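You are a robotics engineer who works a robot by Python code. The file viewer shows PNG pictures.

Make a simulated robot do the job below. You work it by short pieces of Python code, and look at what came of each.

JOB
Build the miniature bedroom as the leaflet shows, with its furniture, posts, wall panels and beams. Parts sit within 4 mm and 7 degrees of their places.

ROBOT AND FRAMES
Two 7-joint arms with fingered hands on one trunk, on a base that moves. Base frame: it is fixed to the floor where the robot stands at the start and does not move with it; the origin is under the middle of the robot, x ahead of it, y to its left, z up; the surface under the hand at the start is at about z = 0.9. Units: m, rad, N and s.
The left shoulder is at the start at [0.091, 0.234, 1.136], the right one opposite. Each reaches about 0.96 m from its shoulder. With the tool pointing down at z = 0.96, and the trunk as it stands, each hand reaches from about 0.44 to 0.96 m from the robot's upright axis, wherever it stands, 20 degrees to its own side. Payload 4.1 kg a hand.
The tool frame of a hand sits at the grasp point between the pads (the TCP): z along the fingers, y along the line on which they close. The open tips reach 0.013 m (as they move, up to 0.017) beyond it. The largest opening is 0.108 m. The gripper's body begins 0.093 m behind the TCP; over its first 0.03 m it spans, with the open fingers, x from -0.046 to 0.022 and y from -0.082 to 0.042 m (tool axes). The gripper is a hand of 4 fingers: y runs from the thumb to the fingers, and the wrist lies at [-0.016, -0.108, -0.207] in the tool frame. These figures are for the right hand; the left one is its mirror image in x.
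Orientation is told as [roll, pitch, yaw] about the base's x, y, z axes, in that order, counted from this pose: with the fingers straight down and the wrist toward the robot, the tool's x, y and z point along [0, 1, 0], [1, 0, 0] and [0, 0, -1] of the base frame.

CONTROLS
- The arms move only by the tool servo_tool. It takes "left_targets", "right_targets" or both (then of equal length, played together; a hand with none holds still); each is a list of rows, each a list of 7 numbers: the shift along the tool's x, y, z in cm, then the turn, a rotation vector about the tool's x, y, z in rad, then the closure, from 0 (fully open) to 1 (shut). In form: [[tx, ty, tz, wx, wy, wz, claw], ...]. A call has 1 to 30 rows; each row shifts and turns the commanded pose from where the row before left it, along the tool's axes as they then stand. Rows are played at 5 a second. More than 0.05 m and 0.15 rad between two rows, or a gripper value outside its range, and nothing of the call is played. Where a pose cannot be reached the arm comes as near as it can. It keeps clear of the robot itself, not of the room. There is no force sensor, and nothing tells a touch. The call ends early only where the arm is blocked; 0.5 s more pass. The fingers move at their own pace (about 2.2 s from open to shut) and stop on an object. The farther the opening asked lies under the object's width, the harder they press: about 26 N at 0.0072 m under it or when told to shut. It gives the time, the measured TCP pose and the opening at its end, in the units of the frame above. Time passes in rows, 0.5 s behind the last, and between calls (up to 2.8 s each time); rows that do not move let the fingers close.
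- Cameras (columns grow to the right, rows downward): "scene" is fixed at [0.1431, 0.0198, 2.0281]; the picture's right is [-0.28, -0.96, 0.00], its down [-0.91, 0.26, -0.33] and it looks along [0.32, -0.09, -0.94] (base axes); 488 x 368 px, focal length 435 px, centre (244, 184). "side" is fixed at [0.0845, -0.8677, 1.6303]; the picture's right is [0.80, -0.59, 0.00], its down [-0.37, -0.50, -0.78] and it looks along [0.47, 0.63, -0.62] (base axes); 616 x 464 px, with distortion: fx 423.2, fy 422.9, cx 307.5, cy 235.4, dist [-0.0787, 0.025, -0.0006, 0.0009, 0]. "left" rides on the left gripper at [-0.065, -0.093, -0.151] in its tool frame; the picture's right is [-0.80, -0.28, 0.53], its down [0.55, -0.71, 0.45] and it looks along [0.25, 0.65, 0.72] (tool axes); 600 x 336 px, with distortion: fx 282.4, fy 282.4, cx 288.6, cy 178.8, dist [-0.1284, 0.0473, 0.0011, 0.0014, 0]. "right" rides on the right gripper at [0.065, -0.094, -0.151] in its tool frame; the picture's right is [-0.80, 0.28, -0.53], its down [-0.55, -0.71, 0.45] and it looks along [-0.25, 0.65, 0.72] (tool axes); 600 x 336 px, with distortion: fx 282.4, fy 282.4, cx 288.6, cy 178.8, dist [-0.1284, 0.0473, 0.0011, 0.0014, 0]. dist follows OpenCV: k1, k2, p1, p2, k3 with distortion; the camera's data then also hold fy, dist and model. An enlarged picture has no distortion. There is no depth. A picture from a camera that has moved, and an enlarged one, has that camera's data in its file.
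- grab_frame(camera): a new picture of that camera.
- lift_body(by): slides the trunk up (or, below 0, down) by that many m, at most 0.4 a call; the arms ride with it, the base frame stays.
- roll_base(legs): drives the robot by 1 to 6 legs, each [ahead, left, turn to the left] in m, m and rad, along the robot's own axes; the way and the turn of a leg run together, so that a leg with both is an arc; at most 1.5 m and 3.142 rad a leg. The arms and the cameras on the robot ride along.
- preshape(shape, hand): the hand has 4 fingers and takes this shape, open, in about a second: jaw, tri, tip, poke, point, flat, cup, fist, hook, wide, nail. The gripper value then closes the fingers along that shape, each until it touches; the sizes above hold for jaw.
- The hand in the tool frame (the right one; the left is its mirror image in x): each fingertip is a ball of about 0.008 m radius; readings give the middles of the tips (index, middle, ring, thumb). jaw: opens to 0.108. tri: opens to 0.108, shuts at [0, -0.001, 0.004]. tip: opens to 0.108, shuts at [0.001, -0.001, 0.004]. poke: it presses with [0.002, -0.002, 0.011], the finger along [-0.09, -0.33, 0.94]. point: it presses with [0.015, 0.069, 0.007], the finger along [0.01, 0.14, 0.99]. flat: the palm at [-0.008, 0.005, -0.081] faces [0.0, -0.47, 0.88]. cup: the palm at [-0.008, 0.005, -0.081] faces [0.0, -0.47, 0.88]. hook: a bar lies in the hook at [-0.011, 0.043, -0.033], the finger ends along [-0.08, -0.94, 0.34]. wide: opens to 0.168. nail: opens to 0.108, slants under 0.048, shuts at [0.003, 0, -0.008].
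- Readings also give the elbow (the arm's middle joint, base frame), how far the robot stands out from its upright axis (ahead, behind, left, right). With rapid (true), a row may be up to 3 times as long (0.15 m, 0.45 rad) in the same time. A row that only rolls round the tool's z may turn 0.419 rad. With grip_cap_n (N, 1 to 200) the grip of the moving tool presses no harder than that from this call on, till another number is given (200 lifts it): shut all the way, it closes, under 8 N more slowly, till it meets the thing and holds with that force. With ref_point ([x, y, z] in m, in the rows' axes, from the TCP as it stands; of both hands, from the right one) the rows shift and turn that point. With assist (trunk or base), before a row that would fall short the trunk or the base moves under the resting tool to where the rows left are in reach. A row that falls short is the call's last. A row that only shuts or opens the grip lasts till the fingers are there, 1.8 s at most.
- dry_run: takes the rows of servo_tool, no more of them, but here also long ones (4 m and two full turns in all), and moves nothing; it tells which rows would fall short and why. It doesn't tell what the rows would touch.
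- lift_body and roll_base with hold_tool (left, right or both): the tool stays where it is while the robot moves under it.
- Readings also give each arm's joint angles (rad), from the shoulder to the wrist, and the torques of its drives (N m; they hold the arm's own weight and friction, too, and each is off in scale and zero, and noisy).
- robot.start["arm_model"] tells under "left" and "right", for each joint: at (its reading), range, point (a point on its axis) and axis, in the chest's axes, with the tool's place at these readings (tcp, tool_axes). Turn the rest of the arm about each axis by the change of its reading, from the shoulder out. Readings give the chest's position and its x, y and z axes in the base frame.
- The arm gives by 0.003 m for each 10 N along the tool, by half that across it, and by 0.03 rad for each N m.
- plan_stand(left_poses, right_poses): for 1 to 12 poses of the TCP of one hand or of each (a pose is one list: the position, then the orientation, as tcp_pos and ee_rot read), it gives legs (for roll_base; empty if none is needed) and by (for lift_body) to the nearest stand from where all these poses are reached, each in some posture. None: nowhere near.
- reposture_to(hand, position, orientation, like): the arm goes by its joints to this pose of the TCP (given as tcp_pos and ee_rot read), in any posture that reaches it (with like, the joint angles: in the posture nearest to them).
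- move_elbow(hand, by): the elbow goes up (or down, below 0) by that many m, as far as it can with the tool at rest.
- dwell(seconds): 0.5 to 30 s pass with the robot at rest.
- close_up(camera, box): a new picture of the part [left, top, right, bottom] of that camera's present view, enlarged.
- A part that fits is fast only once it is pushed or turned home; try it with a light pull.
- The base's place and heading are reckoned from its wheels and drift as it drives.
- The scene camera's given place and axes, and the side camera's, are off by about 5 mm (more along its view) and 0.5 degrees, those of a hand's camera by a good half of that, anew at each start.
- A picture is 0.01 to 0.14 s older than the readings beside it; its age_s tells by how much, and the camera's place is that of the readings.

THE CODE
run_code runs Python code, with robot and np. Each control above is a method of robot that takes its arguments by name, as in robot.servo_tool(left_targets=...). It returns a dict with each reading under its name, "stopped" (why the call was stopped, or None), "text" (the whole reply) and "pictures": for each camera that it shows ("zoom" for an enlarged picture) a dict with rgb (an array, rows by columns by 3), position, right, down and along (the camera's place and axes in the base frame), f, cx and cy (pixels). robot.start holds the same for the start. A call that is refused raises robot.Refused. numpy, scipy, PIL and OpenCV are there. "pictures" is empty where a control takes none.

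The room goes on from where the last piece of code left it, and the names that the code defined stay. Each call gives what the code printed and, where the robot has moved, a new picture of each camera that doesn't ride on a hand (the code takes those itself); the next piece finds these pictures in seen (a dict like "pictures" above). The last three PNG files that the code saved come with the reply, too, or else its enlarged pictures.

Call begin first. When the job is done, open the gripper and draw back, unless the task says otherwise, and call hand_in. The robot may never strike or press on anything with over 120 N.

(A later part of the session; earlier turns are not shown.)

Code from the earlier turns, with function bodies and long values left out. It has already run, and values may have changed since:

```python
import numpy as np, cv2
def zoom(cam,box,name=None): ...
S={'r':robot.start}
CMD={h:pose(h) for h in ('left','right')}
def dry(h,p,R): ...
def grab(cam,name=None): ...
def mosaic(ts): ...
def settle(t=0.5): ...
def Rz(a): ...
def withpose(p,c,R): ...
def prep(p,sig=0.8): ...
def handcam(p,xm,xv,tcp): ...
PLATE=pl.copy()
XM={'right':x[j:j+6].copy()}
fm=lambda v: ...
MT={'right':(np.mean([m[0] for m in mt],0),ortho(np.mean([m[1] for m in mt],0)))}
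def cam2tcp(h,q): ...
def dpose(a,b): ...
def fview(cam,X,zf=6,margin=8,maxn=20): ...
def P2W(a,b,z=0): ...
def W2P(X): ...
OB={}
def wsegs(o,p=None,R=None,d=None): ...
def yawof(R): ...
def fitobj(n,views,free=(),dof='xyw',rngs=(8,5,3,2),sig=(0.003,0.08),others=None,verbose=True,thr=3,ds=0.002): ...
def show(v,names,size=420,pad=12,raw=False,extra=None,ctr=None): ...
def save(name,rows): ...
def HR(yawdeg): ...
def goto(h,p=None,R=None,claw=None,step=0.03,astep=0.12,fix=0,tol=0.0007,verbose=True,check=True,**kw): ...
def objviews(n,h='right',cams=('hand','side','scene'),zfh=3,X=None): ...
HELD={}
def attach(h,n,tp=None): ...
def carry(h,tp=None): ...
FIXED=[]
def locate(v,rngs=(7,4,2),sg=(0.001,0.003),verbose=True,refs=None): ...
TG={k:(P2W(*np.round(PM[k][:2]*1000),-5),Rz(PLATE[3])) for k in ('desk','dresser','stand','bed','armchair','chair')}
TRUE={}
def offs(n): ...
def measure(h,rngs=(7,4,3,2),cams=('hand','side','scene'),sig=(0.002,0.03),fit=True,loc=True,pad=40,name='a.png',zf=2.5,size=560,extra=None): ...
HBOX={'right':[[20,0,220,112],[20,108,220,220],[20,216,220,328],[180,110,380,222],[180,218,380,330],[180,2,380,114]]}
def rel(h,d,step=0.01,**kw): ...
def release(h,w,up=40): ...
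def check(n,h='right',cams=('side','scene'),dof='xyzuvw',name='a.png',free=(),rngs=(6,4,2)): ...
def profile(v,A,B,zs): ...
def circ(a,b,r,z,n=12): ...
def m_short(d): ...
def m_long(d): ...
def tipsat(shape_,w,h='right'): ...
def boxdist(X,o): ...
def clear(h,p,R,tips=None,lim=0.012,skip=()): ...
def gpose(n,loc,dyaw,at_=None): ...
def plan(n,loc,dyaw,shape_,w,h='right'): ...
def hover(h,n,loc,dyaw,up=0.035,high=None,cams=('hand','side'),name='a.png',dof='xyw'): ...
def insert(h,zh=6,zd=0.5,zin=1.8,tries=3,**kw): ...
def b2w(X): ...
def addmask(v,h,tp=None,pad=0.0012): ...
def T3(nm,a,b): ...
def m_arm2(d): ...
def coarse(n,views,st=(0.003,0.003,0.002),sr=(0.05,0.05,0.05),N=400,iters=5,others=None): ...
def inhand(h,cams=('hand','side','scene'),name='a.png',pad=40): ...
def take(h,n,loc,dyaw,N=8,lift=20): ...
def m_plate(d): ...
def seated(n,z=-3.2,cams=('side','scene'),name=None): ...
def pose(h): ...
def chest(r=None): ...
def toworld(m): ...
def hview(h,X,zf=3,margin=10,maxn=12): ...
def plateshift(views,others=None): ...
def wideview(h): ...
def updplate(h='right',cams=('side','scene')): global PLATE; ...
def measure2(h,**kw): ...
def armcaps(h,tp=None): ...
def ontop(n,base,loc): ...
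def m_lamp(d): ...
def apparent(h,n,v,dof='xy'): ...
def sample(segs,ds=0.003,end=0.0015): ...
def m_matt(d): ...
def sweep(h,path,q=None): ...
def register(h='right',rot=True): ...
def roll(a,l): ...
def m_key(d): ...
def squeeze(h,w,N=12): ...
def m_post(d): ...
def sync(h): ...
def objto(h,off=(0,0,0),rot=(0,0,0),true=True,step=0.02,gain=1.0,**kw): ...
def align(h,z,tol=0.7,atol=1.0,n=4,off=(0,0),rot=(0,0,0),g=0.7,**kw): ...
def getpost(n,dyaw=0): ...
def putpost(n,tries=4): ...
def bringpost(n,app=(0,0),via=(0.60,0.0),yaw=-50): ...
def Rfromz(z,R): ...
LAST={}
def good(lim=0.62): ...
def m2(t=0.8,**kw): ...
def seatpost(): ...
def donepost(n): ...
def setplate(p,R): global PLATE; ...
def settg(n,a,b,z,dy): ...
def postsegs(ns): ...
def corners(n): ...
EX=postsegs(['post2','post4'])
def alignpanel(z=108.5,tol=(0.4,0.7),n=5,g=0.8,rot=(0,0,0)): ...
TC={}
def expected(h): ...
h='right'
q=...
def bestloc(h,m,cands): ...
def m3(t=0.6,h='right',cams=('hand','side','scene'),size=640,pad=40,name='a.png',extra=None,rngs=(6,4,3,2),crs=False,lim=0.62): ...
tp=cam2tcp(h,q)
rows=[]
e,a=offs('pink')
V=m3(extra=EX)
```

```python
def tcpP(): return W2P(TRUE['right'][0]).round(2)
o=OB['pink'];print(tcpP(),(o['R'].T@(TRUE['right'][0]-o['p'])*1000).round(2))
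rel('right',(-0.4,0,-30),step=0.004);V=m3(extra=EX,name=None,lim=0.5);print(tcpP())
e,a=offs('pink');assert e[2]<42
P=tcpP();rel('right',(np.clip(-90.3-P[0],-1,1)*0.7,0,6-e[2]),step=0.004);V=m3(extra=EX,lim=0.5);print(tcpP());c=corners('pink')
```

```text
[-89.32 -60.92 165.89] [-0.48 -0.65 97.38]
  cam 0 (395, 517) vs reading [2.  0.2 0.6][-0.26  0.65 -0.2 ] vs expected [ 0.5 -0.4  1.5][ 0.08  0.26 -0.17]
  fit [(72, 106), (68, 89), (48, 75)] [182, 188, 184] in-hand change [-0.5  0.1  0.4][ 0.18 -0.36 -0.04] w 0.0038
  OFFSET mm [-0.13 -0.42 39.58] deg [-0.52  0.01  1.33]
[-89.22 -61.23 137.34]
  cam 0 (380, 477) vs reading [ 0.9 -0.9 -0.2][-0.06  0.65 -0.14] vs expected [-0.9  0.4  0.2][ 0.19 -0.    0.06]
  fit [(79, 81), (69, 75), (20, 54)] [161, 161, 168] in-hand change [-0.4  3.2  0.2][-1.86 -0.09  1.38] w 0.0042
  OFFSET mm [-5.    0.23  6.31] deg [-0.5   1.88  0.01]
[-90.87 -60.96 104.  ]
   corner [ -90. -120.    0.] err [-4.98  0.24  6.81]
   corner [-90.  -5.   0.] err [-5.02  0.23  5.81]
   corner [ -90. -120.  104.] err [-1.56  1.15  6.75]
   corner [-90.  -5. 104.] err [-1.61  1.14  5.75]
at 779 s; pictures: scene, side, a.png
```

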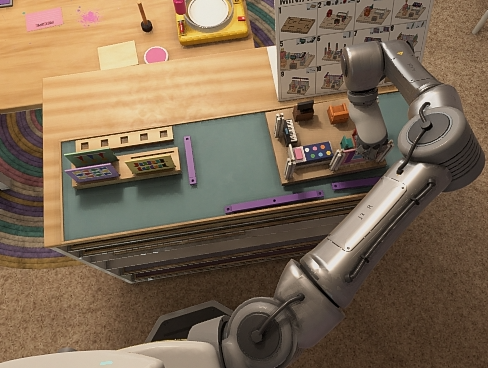

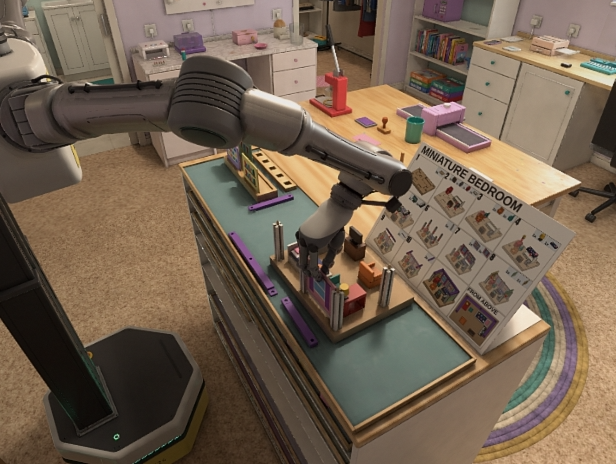

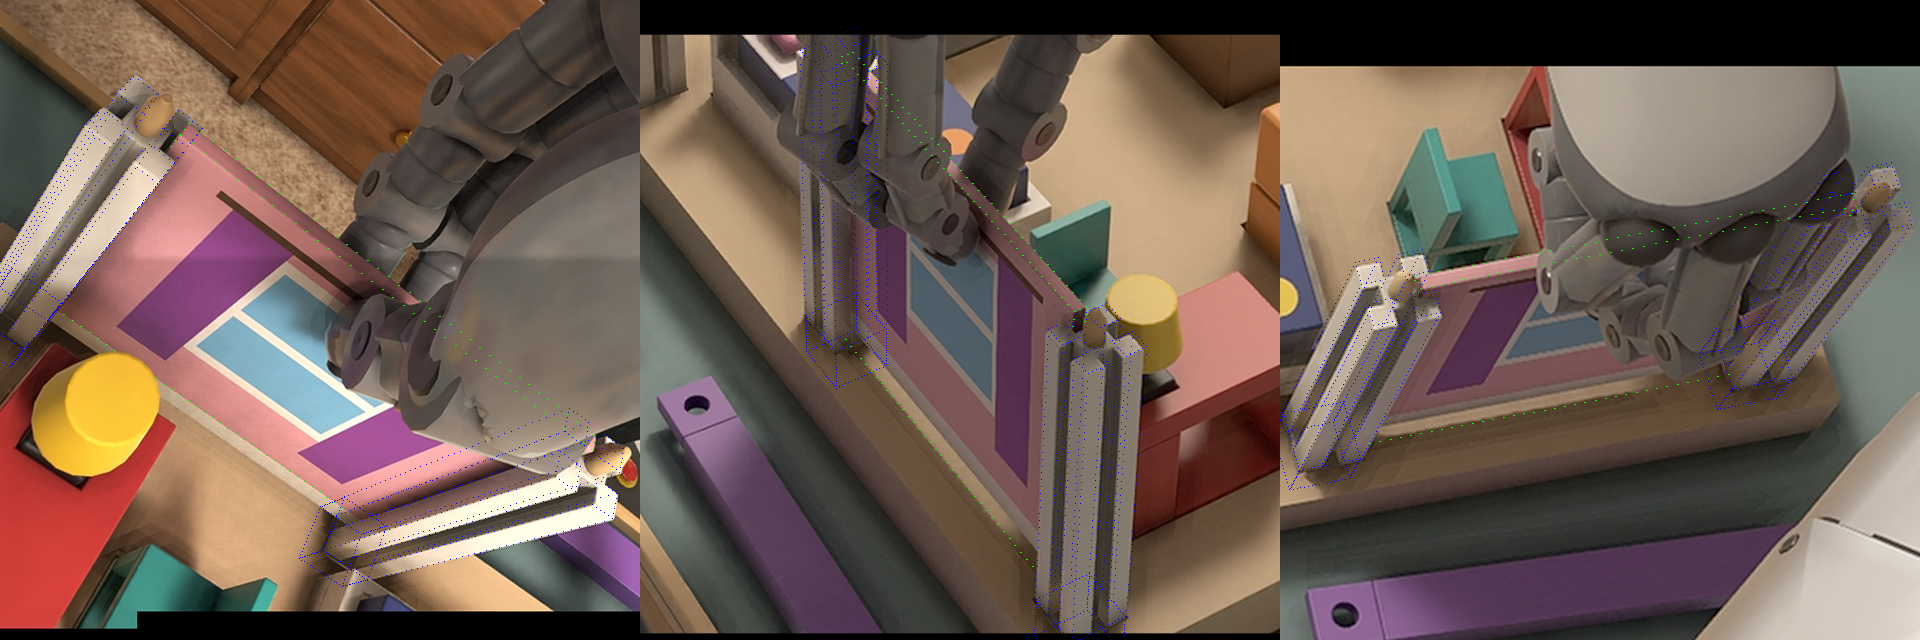

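```python
def handloc(h='right'):
    ts=[zoom(h,b) for b in HBOX[h]];m=handcam(mosaic(ts),XM[h],np.zeros(6),np.zeros(3));m['full']=handcam(grab(h),XM[h],np.zeros(6),np.zeros(3));m['cam']=h;m=toworld(m);prep(m)
    cands=([expected(h)] if h in TC else [])+[pose(h),cam2tcp(h,m)];best=bestloc(h,m,cands);tp=cam2tcp(h,best);TRUE[h]=tp;TC[h]=((CMD[h][0].copy(),CMD[h][1].copy()),tp)
    print('  cam',best['inl'],'vs expected',fm(dpose(tp,cands[0])),'TCP',W2P(tp[0]).round(2));return best
rel('right',(0.4,0,-7.3),step=0.002);settle(0.6)
OB['pink']['p'],OB['pink']['R']=TG['pink'][0].copy(),TG['pink'][1].copy()
v=handloc();V=[v]+objviews('pink','right',('side','scene'))
fitobj('pink',V,dof='zu',rngs=(4,3,2),sig=(0.002,0.02));c=corners('pink')
save('a.png',[[show(v,'pink',640,40) for v in V]])
```

```text
cam (376, 475) vs expected [-0.7 -0.4  0.1][ 0.03 -0.64  0.15] TCP [-91.16 -61.42  96.77]
pink [ 0.4746 -0.3869  0.93  ] P [-89.91 -63.44  -2.34] yaw 174.5 rel -180.0 tilt [-0.1   1.03] {} [(2, 4), (28, 34), (17, 17)]
   corner [ -90. -120.    0.] err [ 0.09 -0.93 -1.31]
   corner [-90.  -5.   0.] err [ 0.09 -0.95 -3.38]
   corner [ -90. -120.  104.] err [-0.09  0.95 -1.33]
   corner [-90.  -5. 104.] err [-0.09  0.93 -3.39]
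at 781 s; pictures: scene, side, a.png
```

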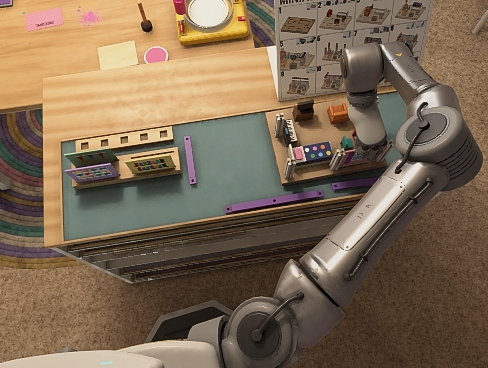

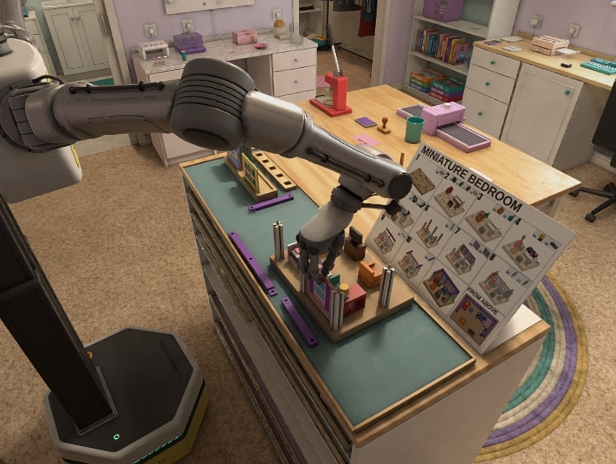

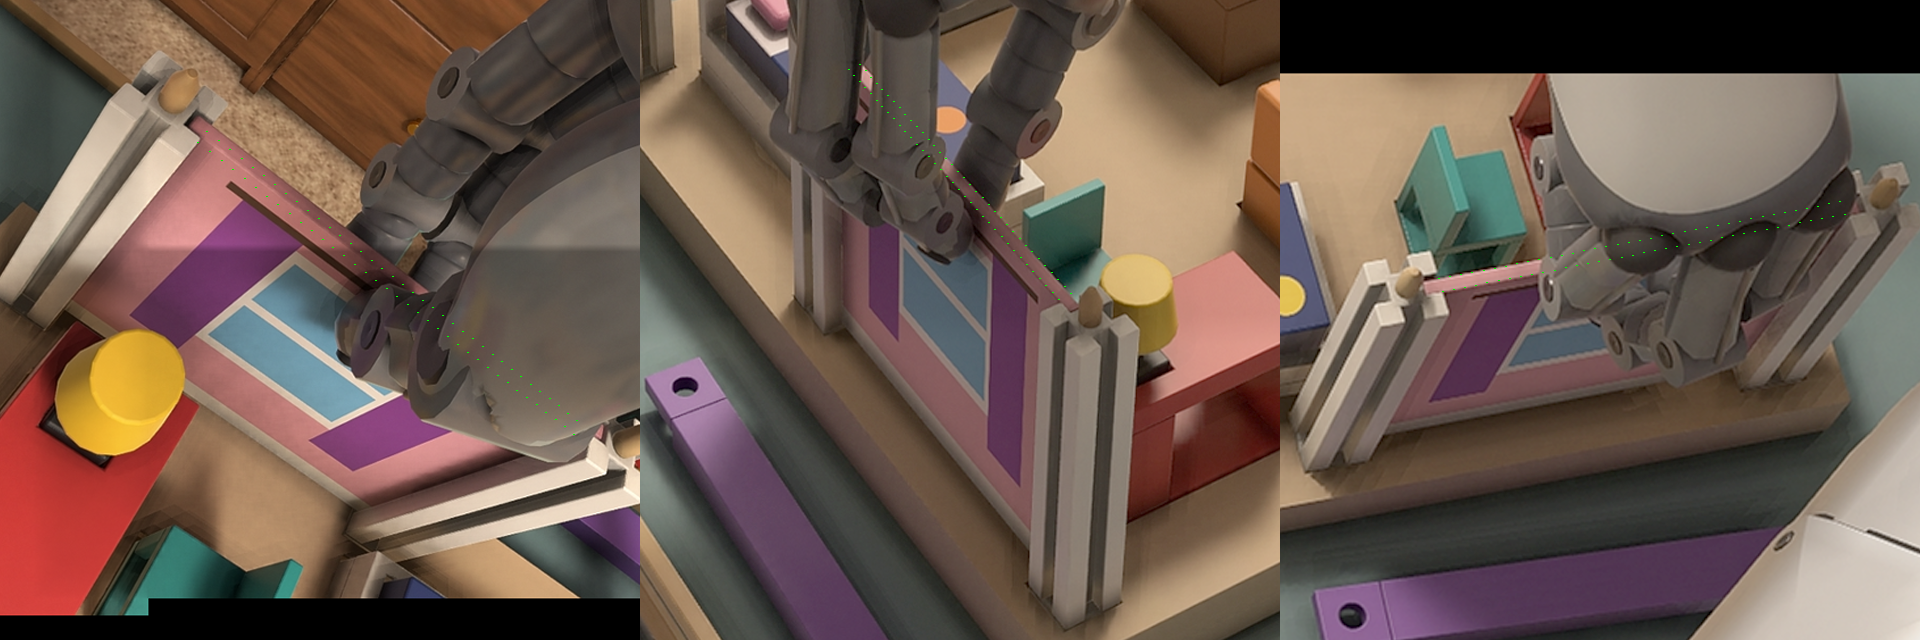

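```python
release('right',16,0);rel('right',(0,0,15),step=0.005);rel('right',(0,0,75),step=0.02)
goto('right',[0.62,0.10,1.13],HR(-187.2));TC.pop('right',None)
V=updplate()
def checkpanel(n,name='a.png'):
    OB[n]['p'],OB[n]['R']=TG[n][0].copy(),TG[n][1].copy();V=objviews(n,'right',('side','scene'))
    fitobj(n,V,dof='xyzuvw',rngs=(3,2,2),sig=(0.001,0.01),verbose=False);e,a=offs(n);print(n,e.round(2),a.round(2),LAST['st'])
    if name: save(name,[[show(v,n,700,50) for v in V]])
    return V
V=checkpanel('pink')
```

```text
open 0.0174
right [0.6194 0.102  1.1278] yaw 173.3 err [-0.6  2.  -2.2][-0.18 -0.04  0.52] w 0.0174 q [ 1.76  0.71 -1.96  1.19 -0.62  1.65  0.68]
plate [ 0.5699 -0.3322  0.9323] P [-0.31  0.07  0.  ] yaw -5.52 rel -0.02 tilt [0. 0.] {} [(103, 106), (76, 76)]
pink [-0.5  -0.12 -0.01] [-0.13  0.02  0.13] [(109, 110), (112, 112)]
at 790 s; pictures: scene, side, a.png
```

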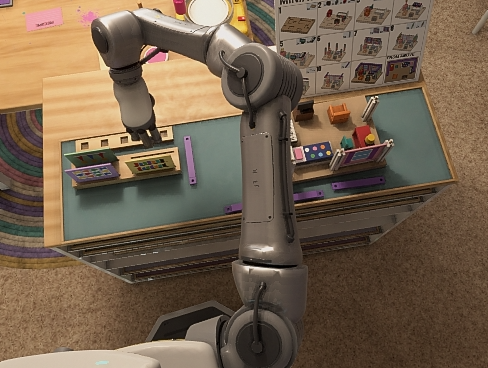

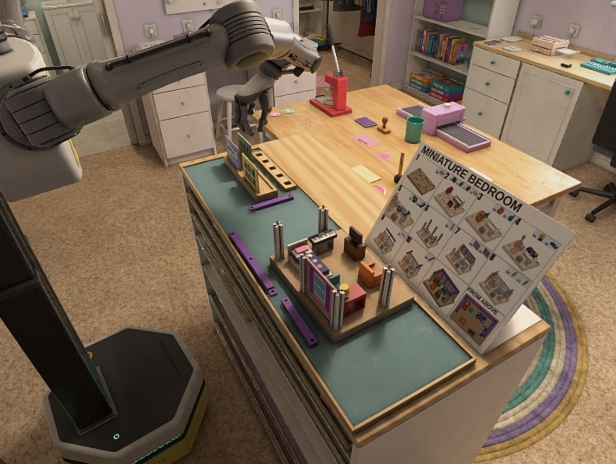

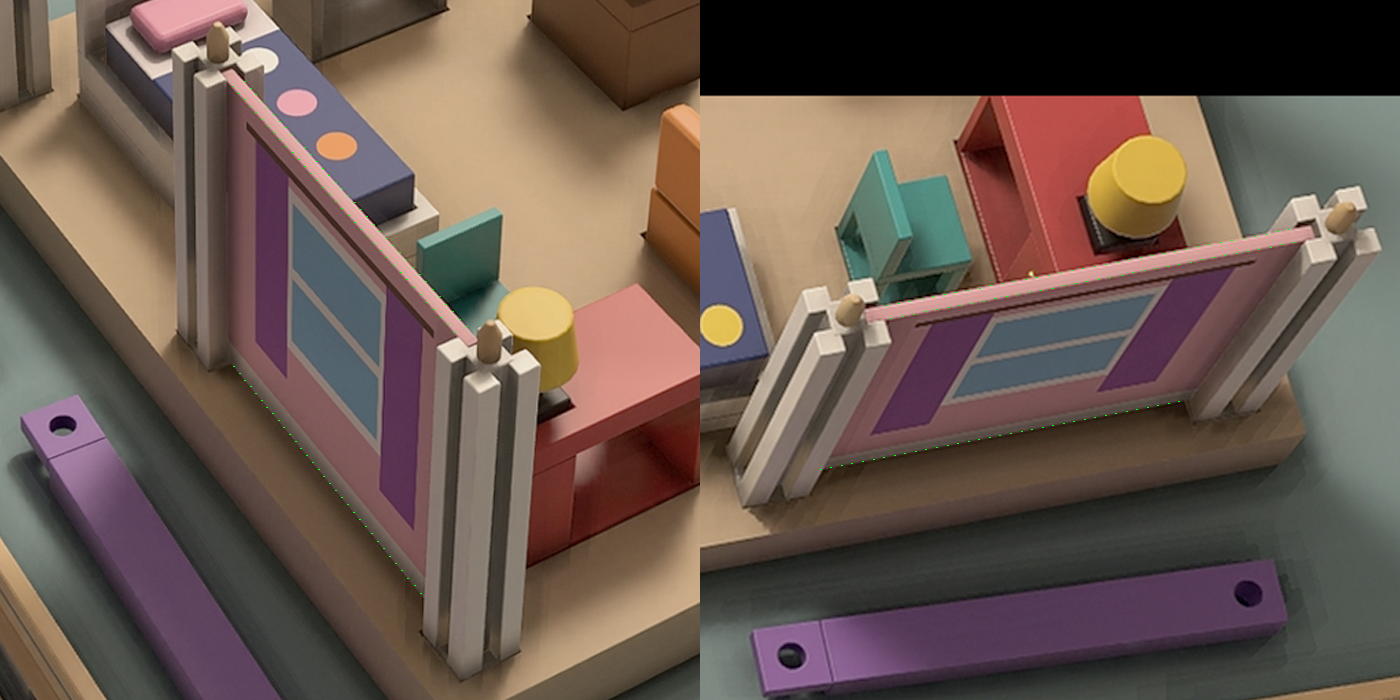

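```python
FIXED.append('pink')
for n in ['purple','green','yellow']:
    V=objviews(n,'right',('side','scene'));fitobj(n,V,dof='xyuvw',rngs=(4,3,2),sig=(0.002,0.03))
print(dry('right',OB['purple']['p']+[0,0,0.19],HR(-187.2))['text'][:200])
V=hover('right','purple',(0,0,97),-180,up=0.035,high=1.10,cams=('hand','side','scene'),dof='xyw')
print(S['r']['right_fingertips'])
```

```text
purple [0.6315 0.2892 0.9125] P [  1.52 624.52 -19.84] yaw -7.17 rel -1.65 tilt [-0.26 -0.08] {} [(173, 180), (176, 181)]
green [0.6755 0.2839 0.9124] P [ 45.79 623.42 -19.86] yaw -7.16 rel -1.64 tilt [-0.44 -0.23] {} [(159, 164), (174, 180)]
yellow [0.6124 0.1403 0.9126] P [ -3.16 474.46 -19.72] yaw -7.24 rel -1.72 tilt [-0.14  0.07] {} [(160, 180), (138, 142)]
every row is in reach
right fingertips at the last pose, as now bent (base frame): [[0.613, 0.289, 1.099], [0.615, 0.308, 1.099], [0.638, 0.323, 1.163], [0.644, 0.296, 1.1]]
right [0.6298 0.2866 1.0995] yaw 173.3 err [-1.7 -2.6 -0.5][-0.18 -0.04  0.43] w 0.0174 q [ 1.72  0.25 -1.92  0.75 -0.52  1.7   0.77]
right [0.6303 0.2898 1.046 ] yaw 173.3 err [-1.2  0.6  1.5][-0.18 -0.04  0.49] w 0.0174 q [ 1.66  0.2  -1.97  0.7  -0.52  1.65  0.73]
purple [0.6319 0.2902 0.9125] P [  1.8  625.5  -19.84] yaw -7.12 rel -1.6 tilt [-0.26 -0.08] {} [(46, 65), (129, 143), (21, 92)]
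  moved [0.4 0.9 0. ]
[[0.0098, 0.0151, 0.0037], [-0.0092, 0.0154, 0.0039], [-0.0271, -0.0063, -0.0599], [-0.0004, -0.0157, 0.003]]
at 794 s; pictures: scene, side, a.png
```

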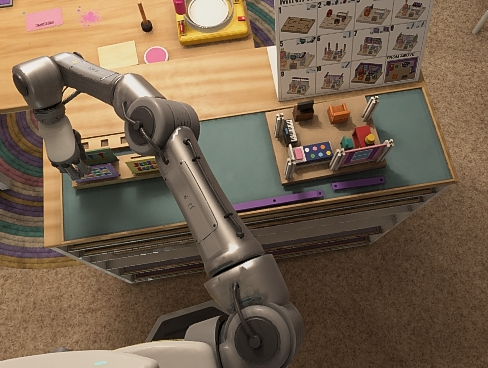

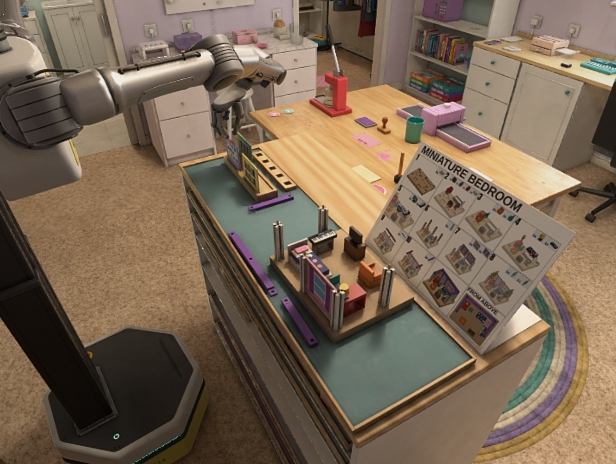

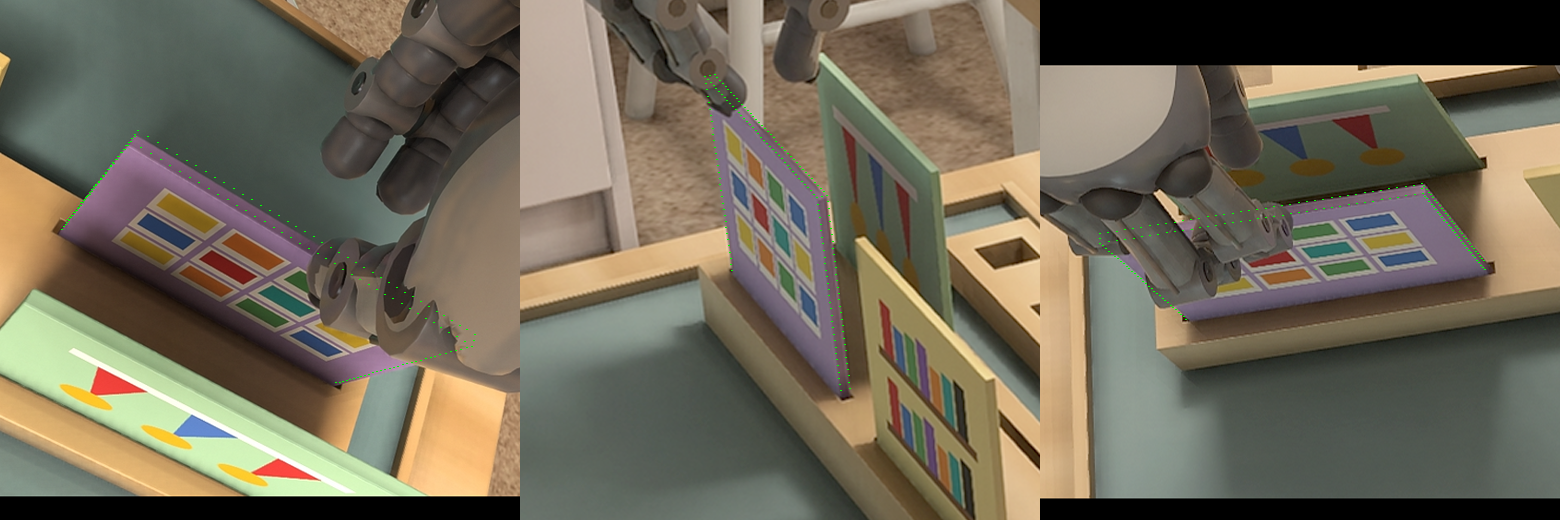

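```python
def takepanel(n,dyaw):
    p,R=gpose(n,(0,0,97),dyaw);goto('right',p,R,step=0.01,fix=2)
    squeeze('right',7,N=10);squeeze('right',0,N=10);settle(1.0)
    attach('right',n);rel('right',(0,0,36),step=0.005);settle(1.0);print(S['r']['right_gripper_width'],S['r']['right_fingertips'])
    V=inhand('right',cams=('hand','side','scene'),name=None)
    save('a.png',[[show(v,n,640,30) for v in V]]);return V
OB['purple']['p'][:2]=[0.6316,0.2894]
V=takepanel('purple',-180)
```

```text
right [0.6323 0.2887 1.0102] yaw 173.3 err [ 0.7 -0.7  0.7][-0.18 -0.04  0.45] w 0.0174 q [ 1.6   0.15 -1.99  0.63 -0.54  1.64  0.69]
w 0.0068 [[8.9, 11.0, 5.2], [-9.9, 11.5, 3.8], [-26.4, -6.9, -60.4], [-0.4, -12.1, 3.3]]
w 0.0001 [[10.0, 7.0, 5.9], [-10.1, 7.6, 4.3], [-27.0, -4.5, -71.4], [0.7, -8.8, 3.2]]
0.0009 [[0.0096, 0.0062, 0.0047], [-0.0101, 0.0076, 0.0043], [-0.027, -0.0045, -0.0714], [0.0007, -0.0088, 0.0032]]
  coarse [ 5.5 -1.4 -0.1][-0.58 -3.17  1.15]
purple [0.638  0.2884 0.9486] P [  7.98 624.33  16.26] yaw -5.95 rel -0.43 tilt [-3.43  0.24] {} [(112, 143), (179, 204), (142, 145)]
  rel [ 0.3269 -7.3568 97.3151]
at 806 s; pictures: scene, side, a.png
```

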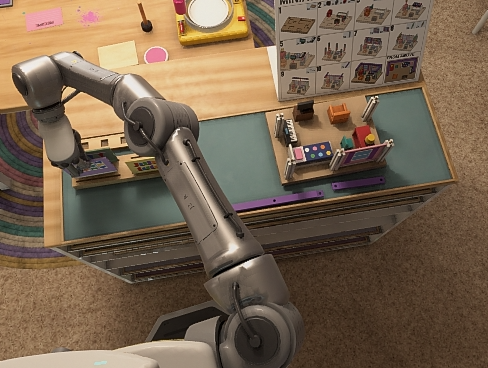

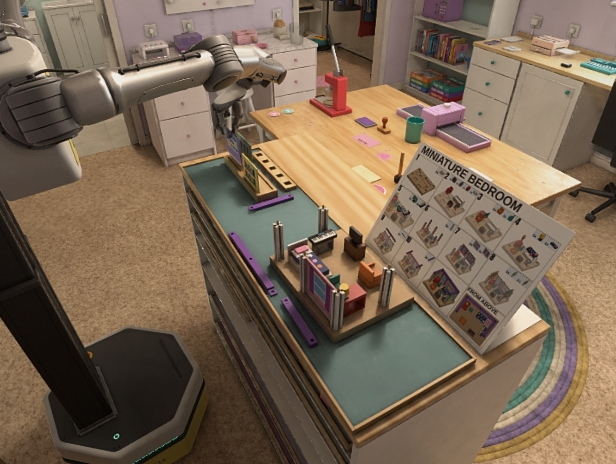

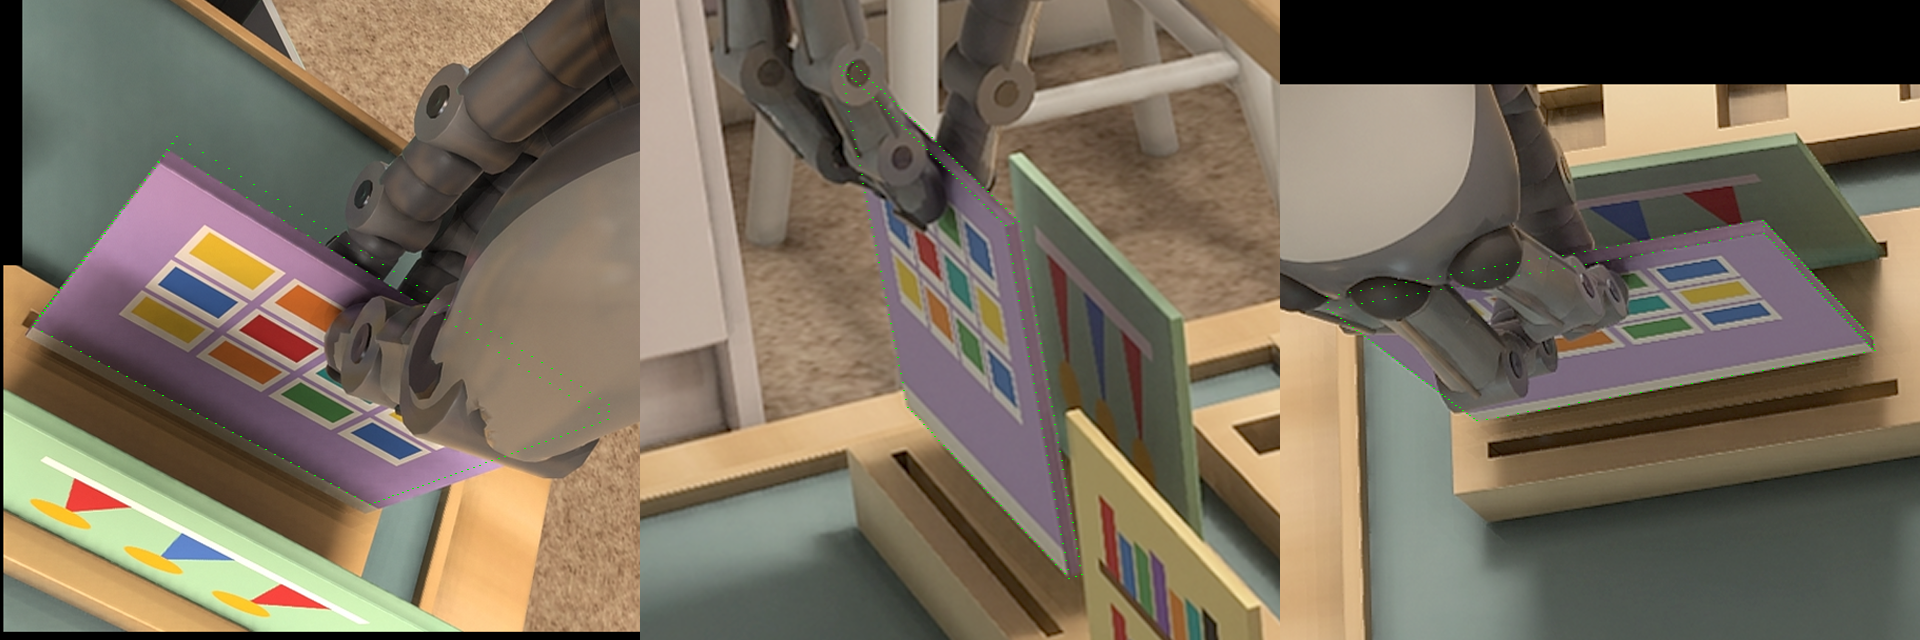

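```python
rel('right',(0,0,130),step=0.02)
goto('right',[0.56,0.0,1.18],HR(-186))
objto('right',(0,0,140),true=False,step=0.025,astep=0.1)
EX=postsegs(['post1','post2']);TC.pop('right',None)
V=m3(1.0,extra=EX,pad=60,crs=True);c=corners('purple')
```

```text
right [ 0.559  -0.0019  1.1794] yaw 174.2 err [-1.  -1.9 -0.6][ 0.38 -0.21  0.24] w 0.0001 q [ 1.83  1.03 -1.95  1.49 -0.7   1.69  0.67]
right [ 0.4896 -0.2615  1.1688] yaw 174.2 err [ 4.8 -0.7 -1.1][ 0.   -0.    0.42] w 0.0005 q [ 1.79  1.48 -2.09  1.45 -0.98  1.91  0.22]
  cam 1 (907, 1262) vs reading [-1.   0.6 -0.4][-0.01  0.06 -0.07] vs expected [-1.   0.6 -0.4][-0.01  0.06 -0.07]
  fit [(133, 158), (135, 145), (146, 151)] [180, 414] in-hand change [ 1.1 -2.3 -0.6][ 1.8   1.06 -2.76] w 0.0009
  OFFSET mm [  6.18  -1.37 139.15] deg [-0.92 -1.73  3.17]
   corner [-90. 120.   0.] err [  3.03  -1.46 138.18]
   corner [-90.   5.   0.] err [  9.33  -1.27 140.12]
   corner [-90. 120. 104.] err [ -0.16   0.12 138.12]
   corner [-90.   5. 104.] err [  6.14   0.31 140.06]
at 815 s; pictures: scene, side, a.png
```

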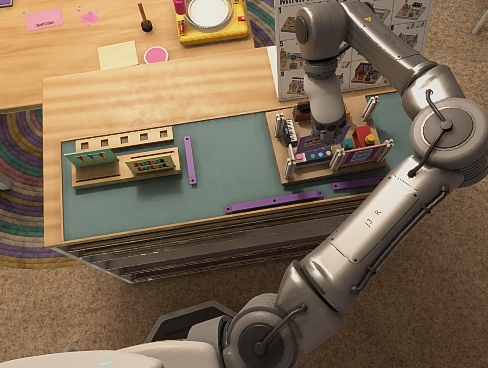

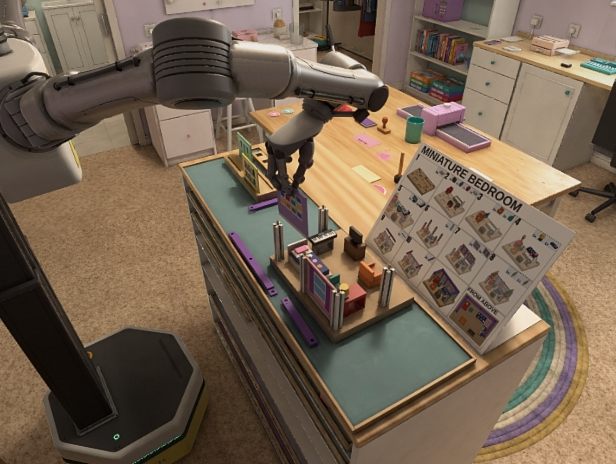

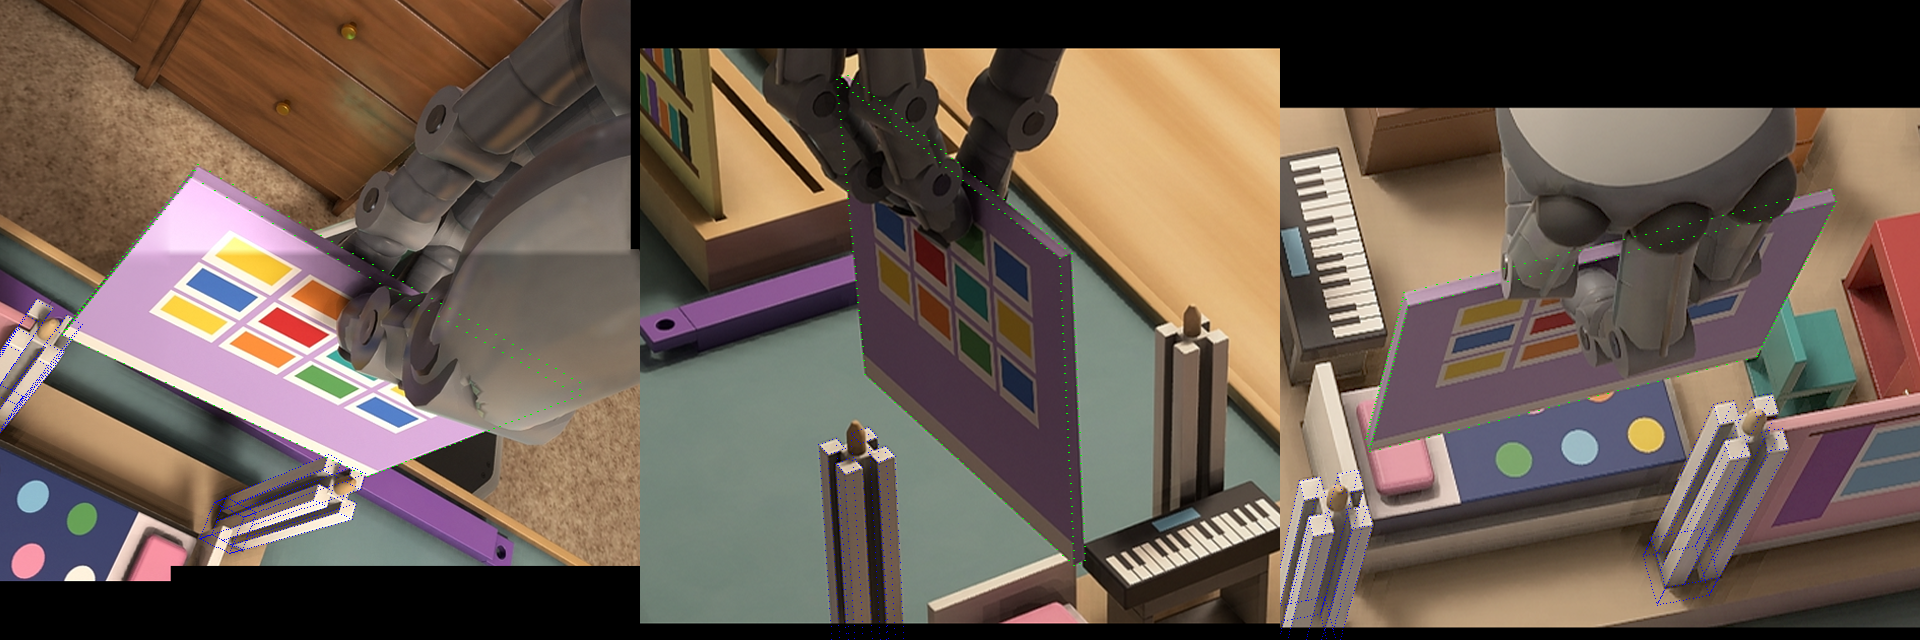

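```python
for n in ['post1','post2']:
    Vp=objviews(n,'right',('side','scene'));fitobj(n,Vp,dof='xyzuvw',rngs=(4,3,2),sig=(0.001,0.02),verbose=False);e,a=offs(n);print(n,e.round(2),a.round(2),LAST['st'],'top',((OB[n]['p']+OB[n]['R']@[0,0,0.1234]-TG[n][0]-[0,0,0.1234])@Rz(PLATE[3])*1000).round(2))
objto('right',(0,0,120),step=0.005);V=m3(1.0,extra=EX,name=None);c=corners('purple');V=m3(1.0,extra=EX);c=corners('purple')
```

```text
post1 [ 0.2  -0.2   0.06] [ 0.   -0.01 -0.1 ] [(292, 308), (329, 338)] top [ 0.18 -0.2   0.06]
post2 [-0.29 -0.01  0.02] [ 0.01  0.01 -0.11] [(210, 231), (325, 339)] top [-0.28 -0.05  0.02]
  cam 1 (840, 1103) vs reading [-0.7 -0.1  1.1][ 0.06 -0.07 -0.02] vs expected [-0.1 -0.5  0.4][ 0.19 -0.37 -0.07]
  fit [(107, 178), (120, 142), (174, 178)] [400, 401, 400] in-hand change [-0.5  0.4 -0. ][-0.26 -0.15  1.51] w 0.0012
  OFFSET mm [  0.14   0.43 120.45] deg [ 0.26 -0.06 -1.59]
   corner [-90. 120.   0.] err [  1.72   0.41 120.71]
   corner [-90.   5.   0.] err [ -1.45   0.45 120.2 ]
   corner [-90. 120. 104.] err [  1.6   -0.05 120.71]
   corner [-90.   5. 104.] err [ -1.57  -0.01 120.19]
  cam 0 (835, 1114) vs reading [-0.7 -0.1  1.3][ 0.06 -0.07 -0.02] vs expected [-0.  -0.   0.2][ 0.  0. -0.]
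  fit [(120, 178), (127, 142), (175, 178)] [419, 422, 421] in-hand change [ 0.  -0.1  0.1][0.06 0.03 0.12] w 0.0012
  OFFSET mm [  0.15   0.37 120.55] deg [ 0.21 -0.12 -1.71]
   corner [-90. 120.   0.] err [  1.85   0.34 120.76]
   corner [-90.   5.   0.] err [ -1.56   0.39 120.33]
   corner [-90. 120. 104.] err [  1.63  -0.04 120.76]
   corner [-90.   5. 104.] err [ -1.78   0.01 120.33]
at 818 s; pictures: scene, side, a.png
```

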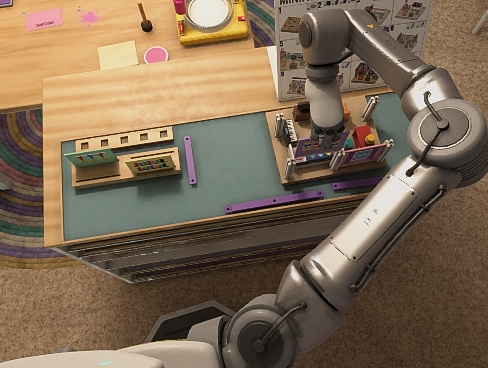

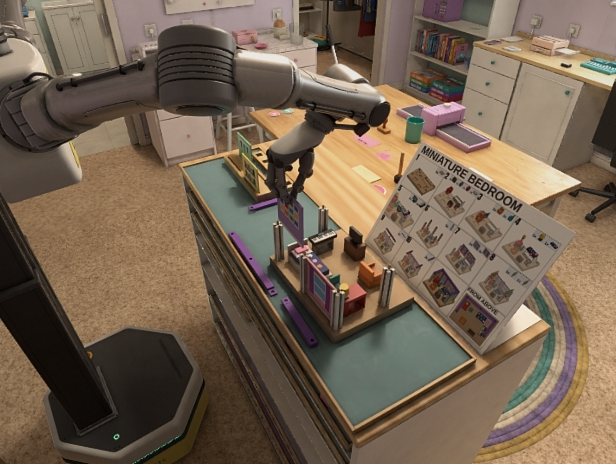

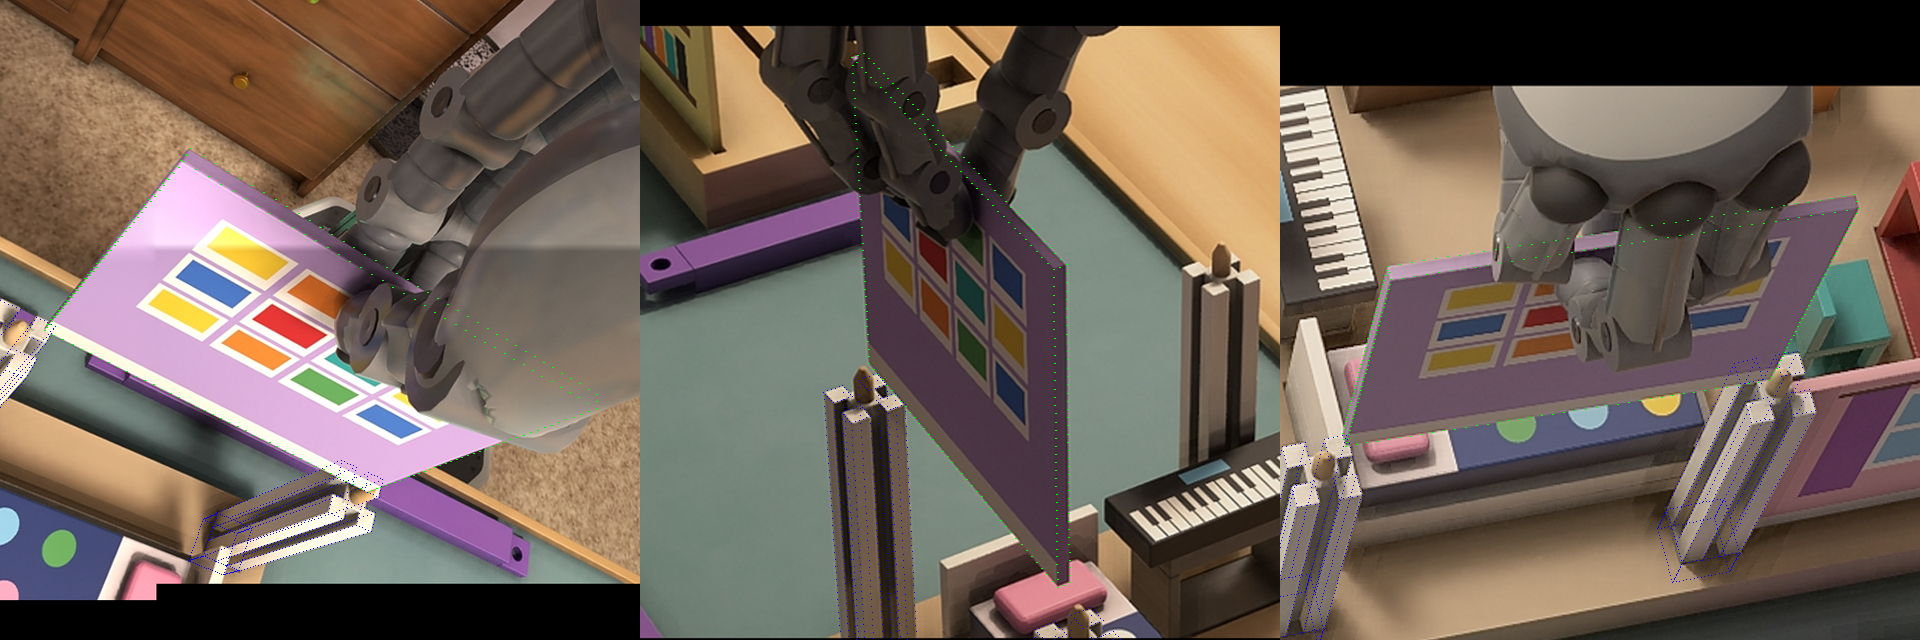

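```python
def tgpanel(n,pa,pb):
    A,B=[OB[k]['p']+OB[k]['R']@[0,0,0.1234] for k in (pa,pb)];d=A-B;y=np.arctan2(d[1],d[0])-np.pi/2;y0=np.radians(yawof(TG[n][1]));y=y+np.pi*np.round((y0-y)/np.pi)
    TG[n]=(np.r_[(A+B)[:2]/2,PLATE[2]],Rz(y));print('TG',W2P(TG[n][0]).round(2),np.degrees(y-PLATE[3]).round(2))
def alignpanel(z=108.5,tol=(0.4,0.7),n=5,g=0.8,rot=(0,0,0)):
    nm=HELD['right'][0];ax=0 if nm in('pink','purple') else 1
    for i in range(n):
        objto('right',(0,0,z),rot,step=0.003,gain=g);V=m3(0.8,extra=EX,pad=40);c=corners(nm)
        if np.abs(c[:2,ax]).max()<tol[0] and np.abs(c[:2,1-ax]).max()<tol[1]: print('ALIGNED');break
    return V
tgpanel('purple','post1','post2')
V=alignpanel(n=3)
```

```text
TG [-90.05  62.38   0.  ] -0.21
  cam 1 (822, 1090) vs reading [ 0.8 -1.2 -0.2][ 0.07  0.01 -0.08] vs expected [-1.3  0.9  0.1][-0.38  0.16 -0.18]
  fit [(127, 176), (130, 144), (160, 170)] [417] in-hand change [ 0.  -0.8 -0.3][ 0.4  -0.13  0.18] w 0.0016
  OFFSET mm [ -0.68   0.18 108.79] deg [-0.26 -0.3  -0.67]
   corner [-90. 120.   0.] err [ -0.01   0.17 108.54]
   corner [-90.   5.   0.] err [ -1.35   0.18 109.05]
   corner [-90. 120. 104.] err [ -0.54   0.64 108.54]
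   corner [-90.   5. 104.] err [ -1.88   0.66 109.05]
  cam 2 (830, 1079) vs reading [-0.4 -0.6  0.6][ 0.08  0.04 -0.04] vs expected [ 0.2 -0.1  0.2][ 0.42  0.25 -0.03]
  fit [(132, 180), (83, 138), (157, 166)] [372, 370, 370] in-hand change [0.  0.1 0.1][-0.08 -0.02  0.04] w 0.0016
  OFFSET mm [ -0.52   0.65 108.67] deg [ 0.36  0.3  -0.2 ]
   corner [-90. 120.   0.] err [ -0.32   0.65 109.03]
   corner [-90.   5.   0.] err [ -0.72   0.65 108.31]
   corner [-90. 120. 104.] err [  0.23  -0.01 109.03]
   corner [-90.   5. 104.] err [ -0.17  -0.   108.31]
  cam 0 (858, 1137) vs reading [ 0.4 -0.9 -0.2][ 0.21  0.1  -0.13] vs expected [ 0.  -0.8 -0.2][-0.29 -0.1   0.33]
  fit [(103, 175), (114, 138), (155, 165)] [370, 371, 372] in-hand change [-0.3  0.2  0.1][-0.04 -0.11  0.02] w 0.0006
  OFFSET mm [  0.05  -0.77 108.24] deg [-0.11 -0.02  0.26]
   corner [-90. 120.   0.] err [ -0.22  -0.77 108.13]
   corner [-90.   5.   0.] err [  0.31  -0.77 108.35]
   corner [-90. 120. 104.] err [ -0.26  -0.57 108.13]
   corner [-90.   5. 104.] err [  0.26  -0.57 108.35]
at 824 s; pictures: scene, side, a.png
```

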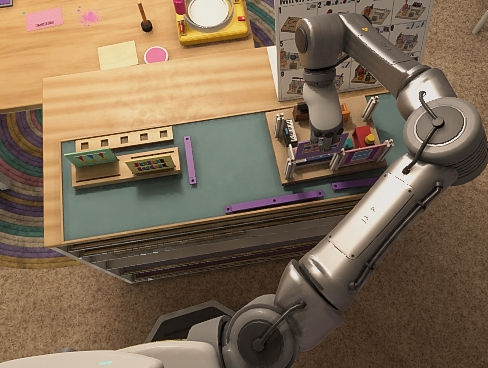

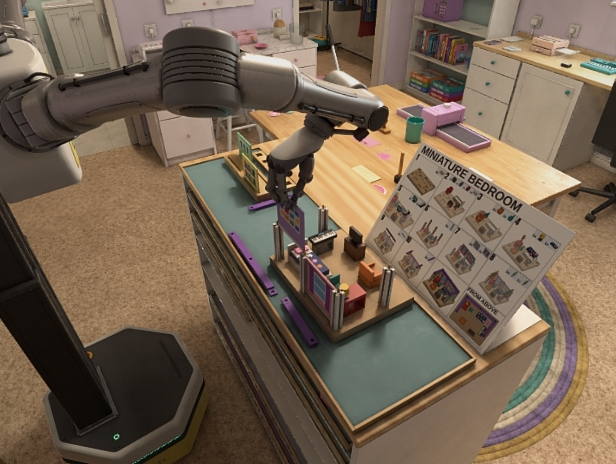

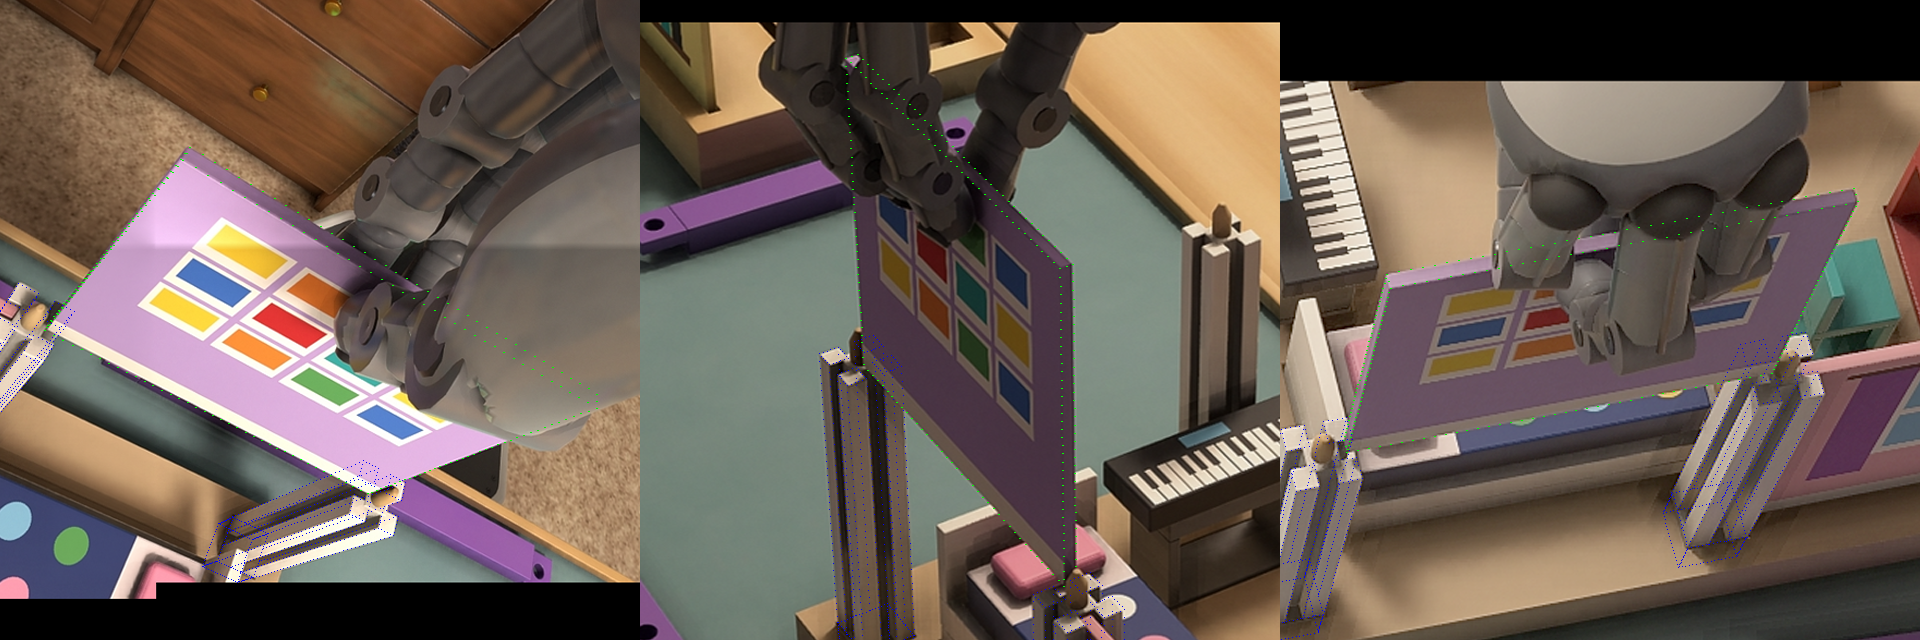

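```python
def cornerpics(n,V,name='b.png'):
    rows=[]
    for s in (1,-1):
        c=TG[n][0]+TG[n][1]@np.array([0,s*0.06,0.105]);ctr=[c+np.array([i,j,k])/1000 for i in(-12,12) for j in(-12,12) for k in (-10,14)]
        rows.append([show(v,n,400,2,raw=True,ctr=ctr) for v in V])
    save(name,rows)
rel('right',(0,0.6,-1.5),step=0.001);rel('right',(0,0,-4.5),step=0.001);V=m3(0.6,extra=EX);c=corners('purple');cornerpics('purple',V)
```

```text
cam 2 (815, 1104) vs reading [-0.3 -1.6 -0.5][ 0.17  0.12 -0.11] vs expected [-0.3  0.6  0.3][-0.04  0.02  0.01]
  fit [(140, 172), (115, 134), (149, 156)] [404] in-hand change [-0.6 -1.2  0.2][ 0.67 -0.5   0.57] w 0.0004
  OFFSET mm [  0.82   0.9  102.16] deg [ 0.27 -0.69 -0.35]
   corner [-90. 120.   0.] err [  1.17   0.89 102.44]
   corner [-90.   5.   0.] err [  0.47   0.9  101.88]
   corner [-90. 120. 104.] err [ -0.08   0.4  102.43]
   corner [-90.   5. 104.] err [ -0.78   0.41 101.87]
at 827 s; pictures: scene, side, a.png, b.png
```

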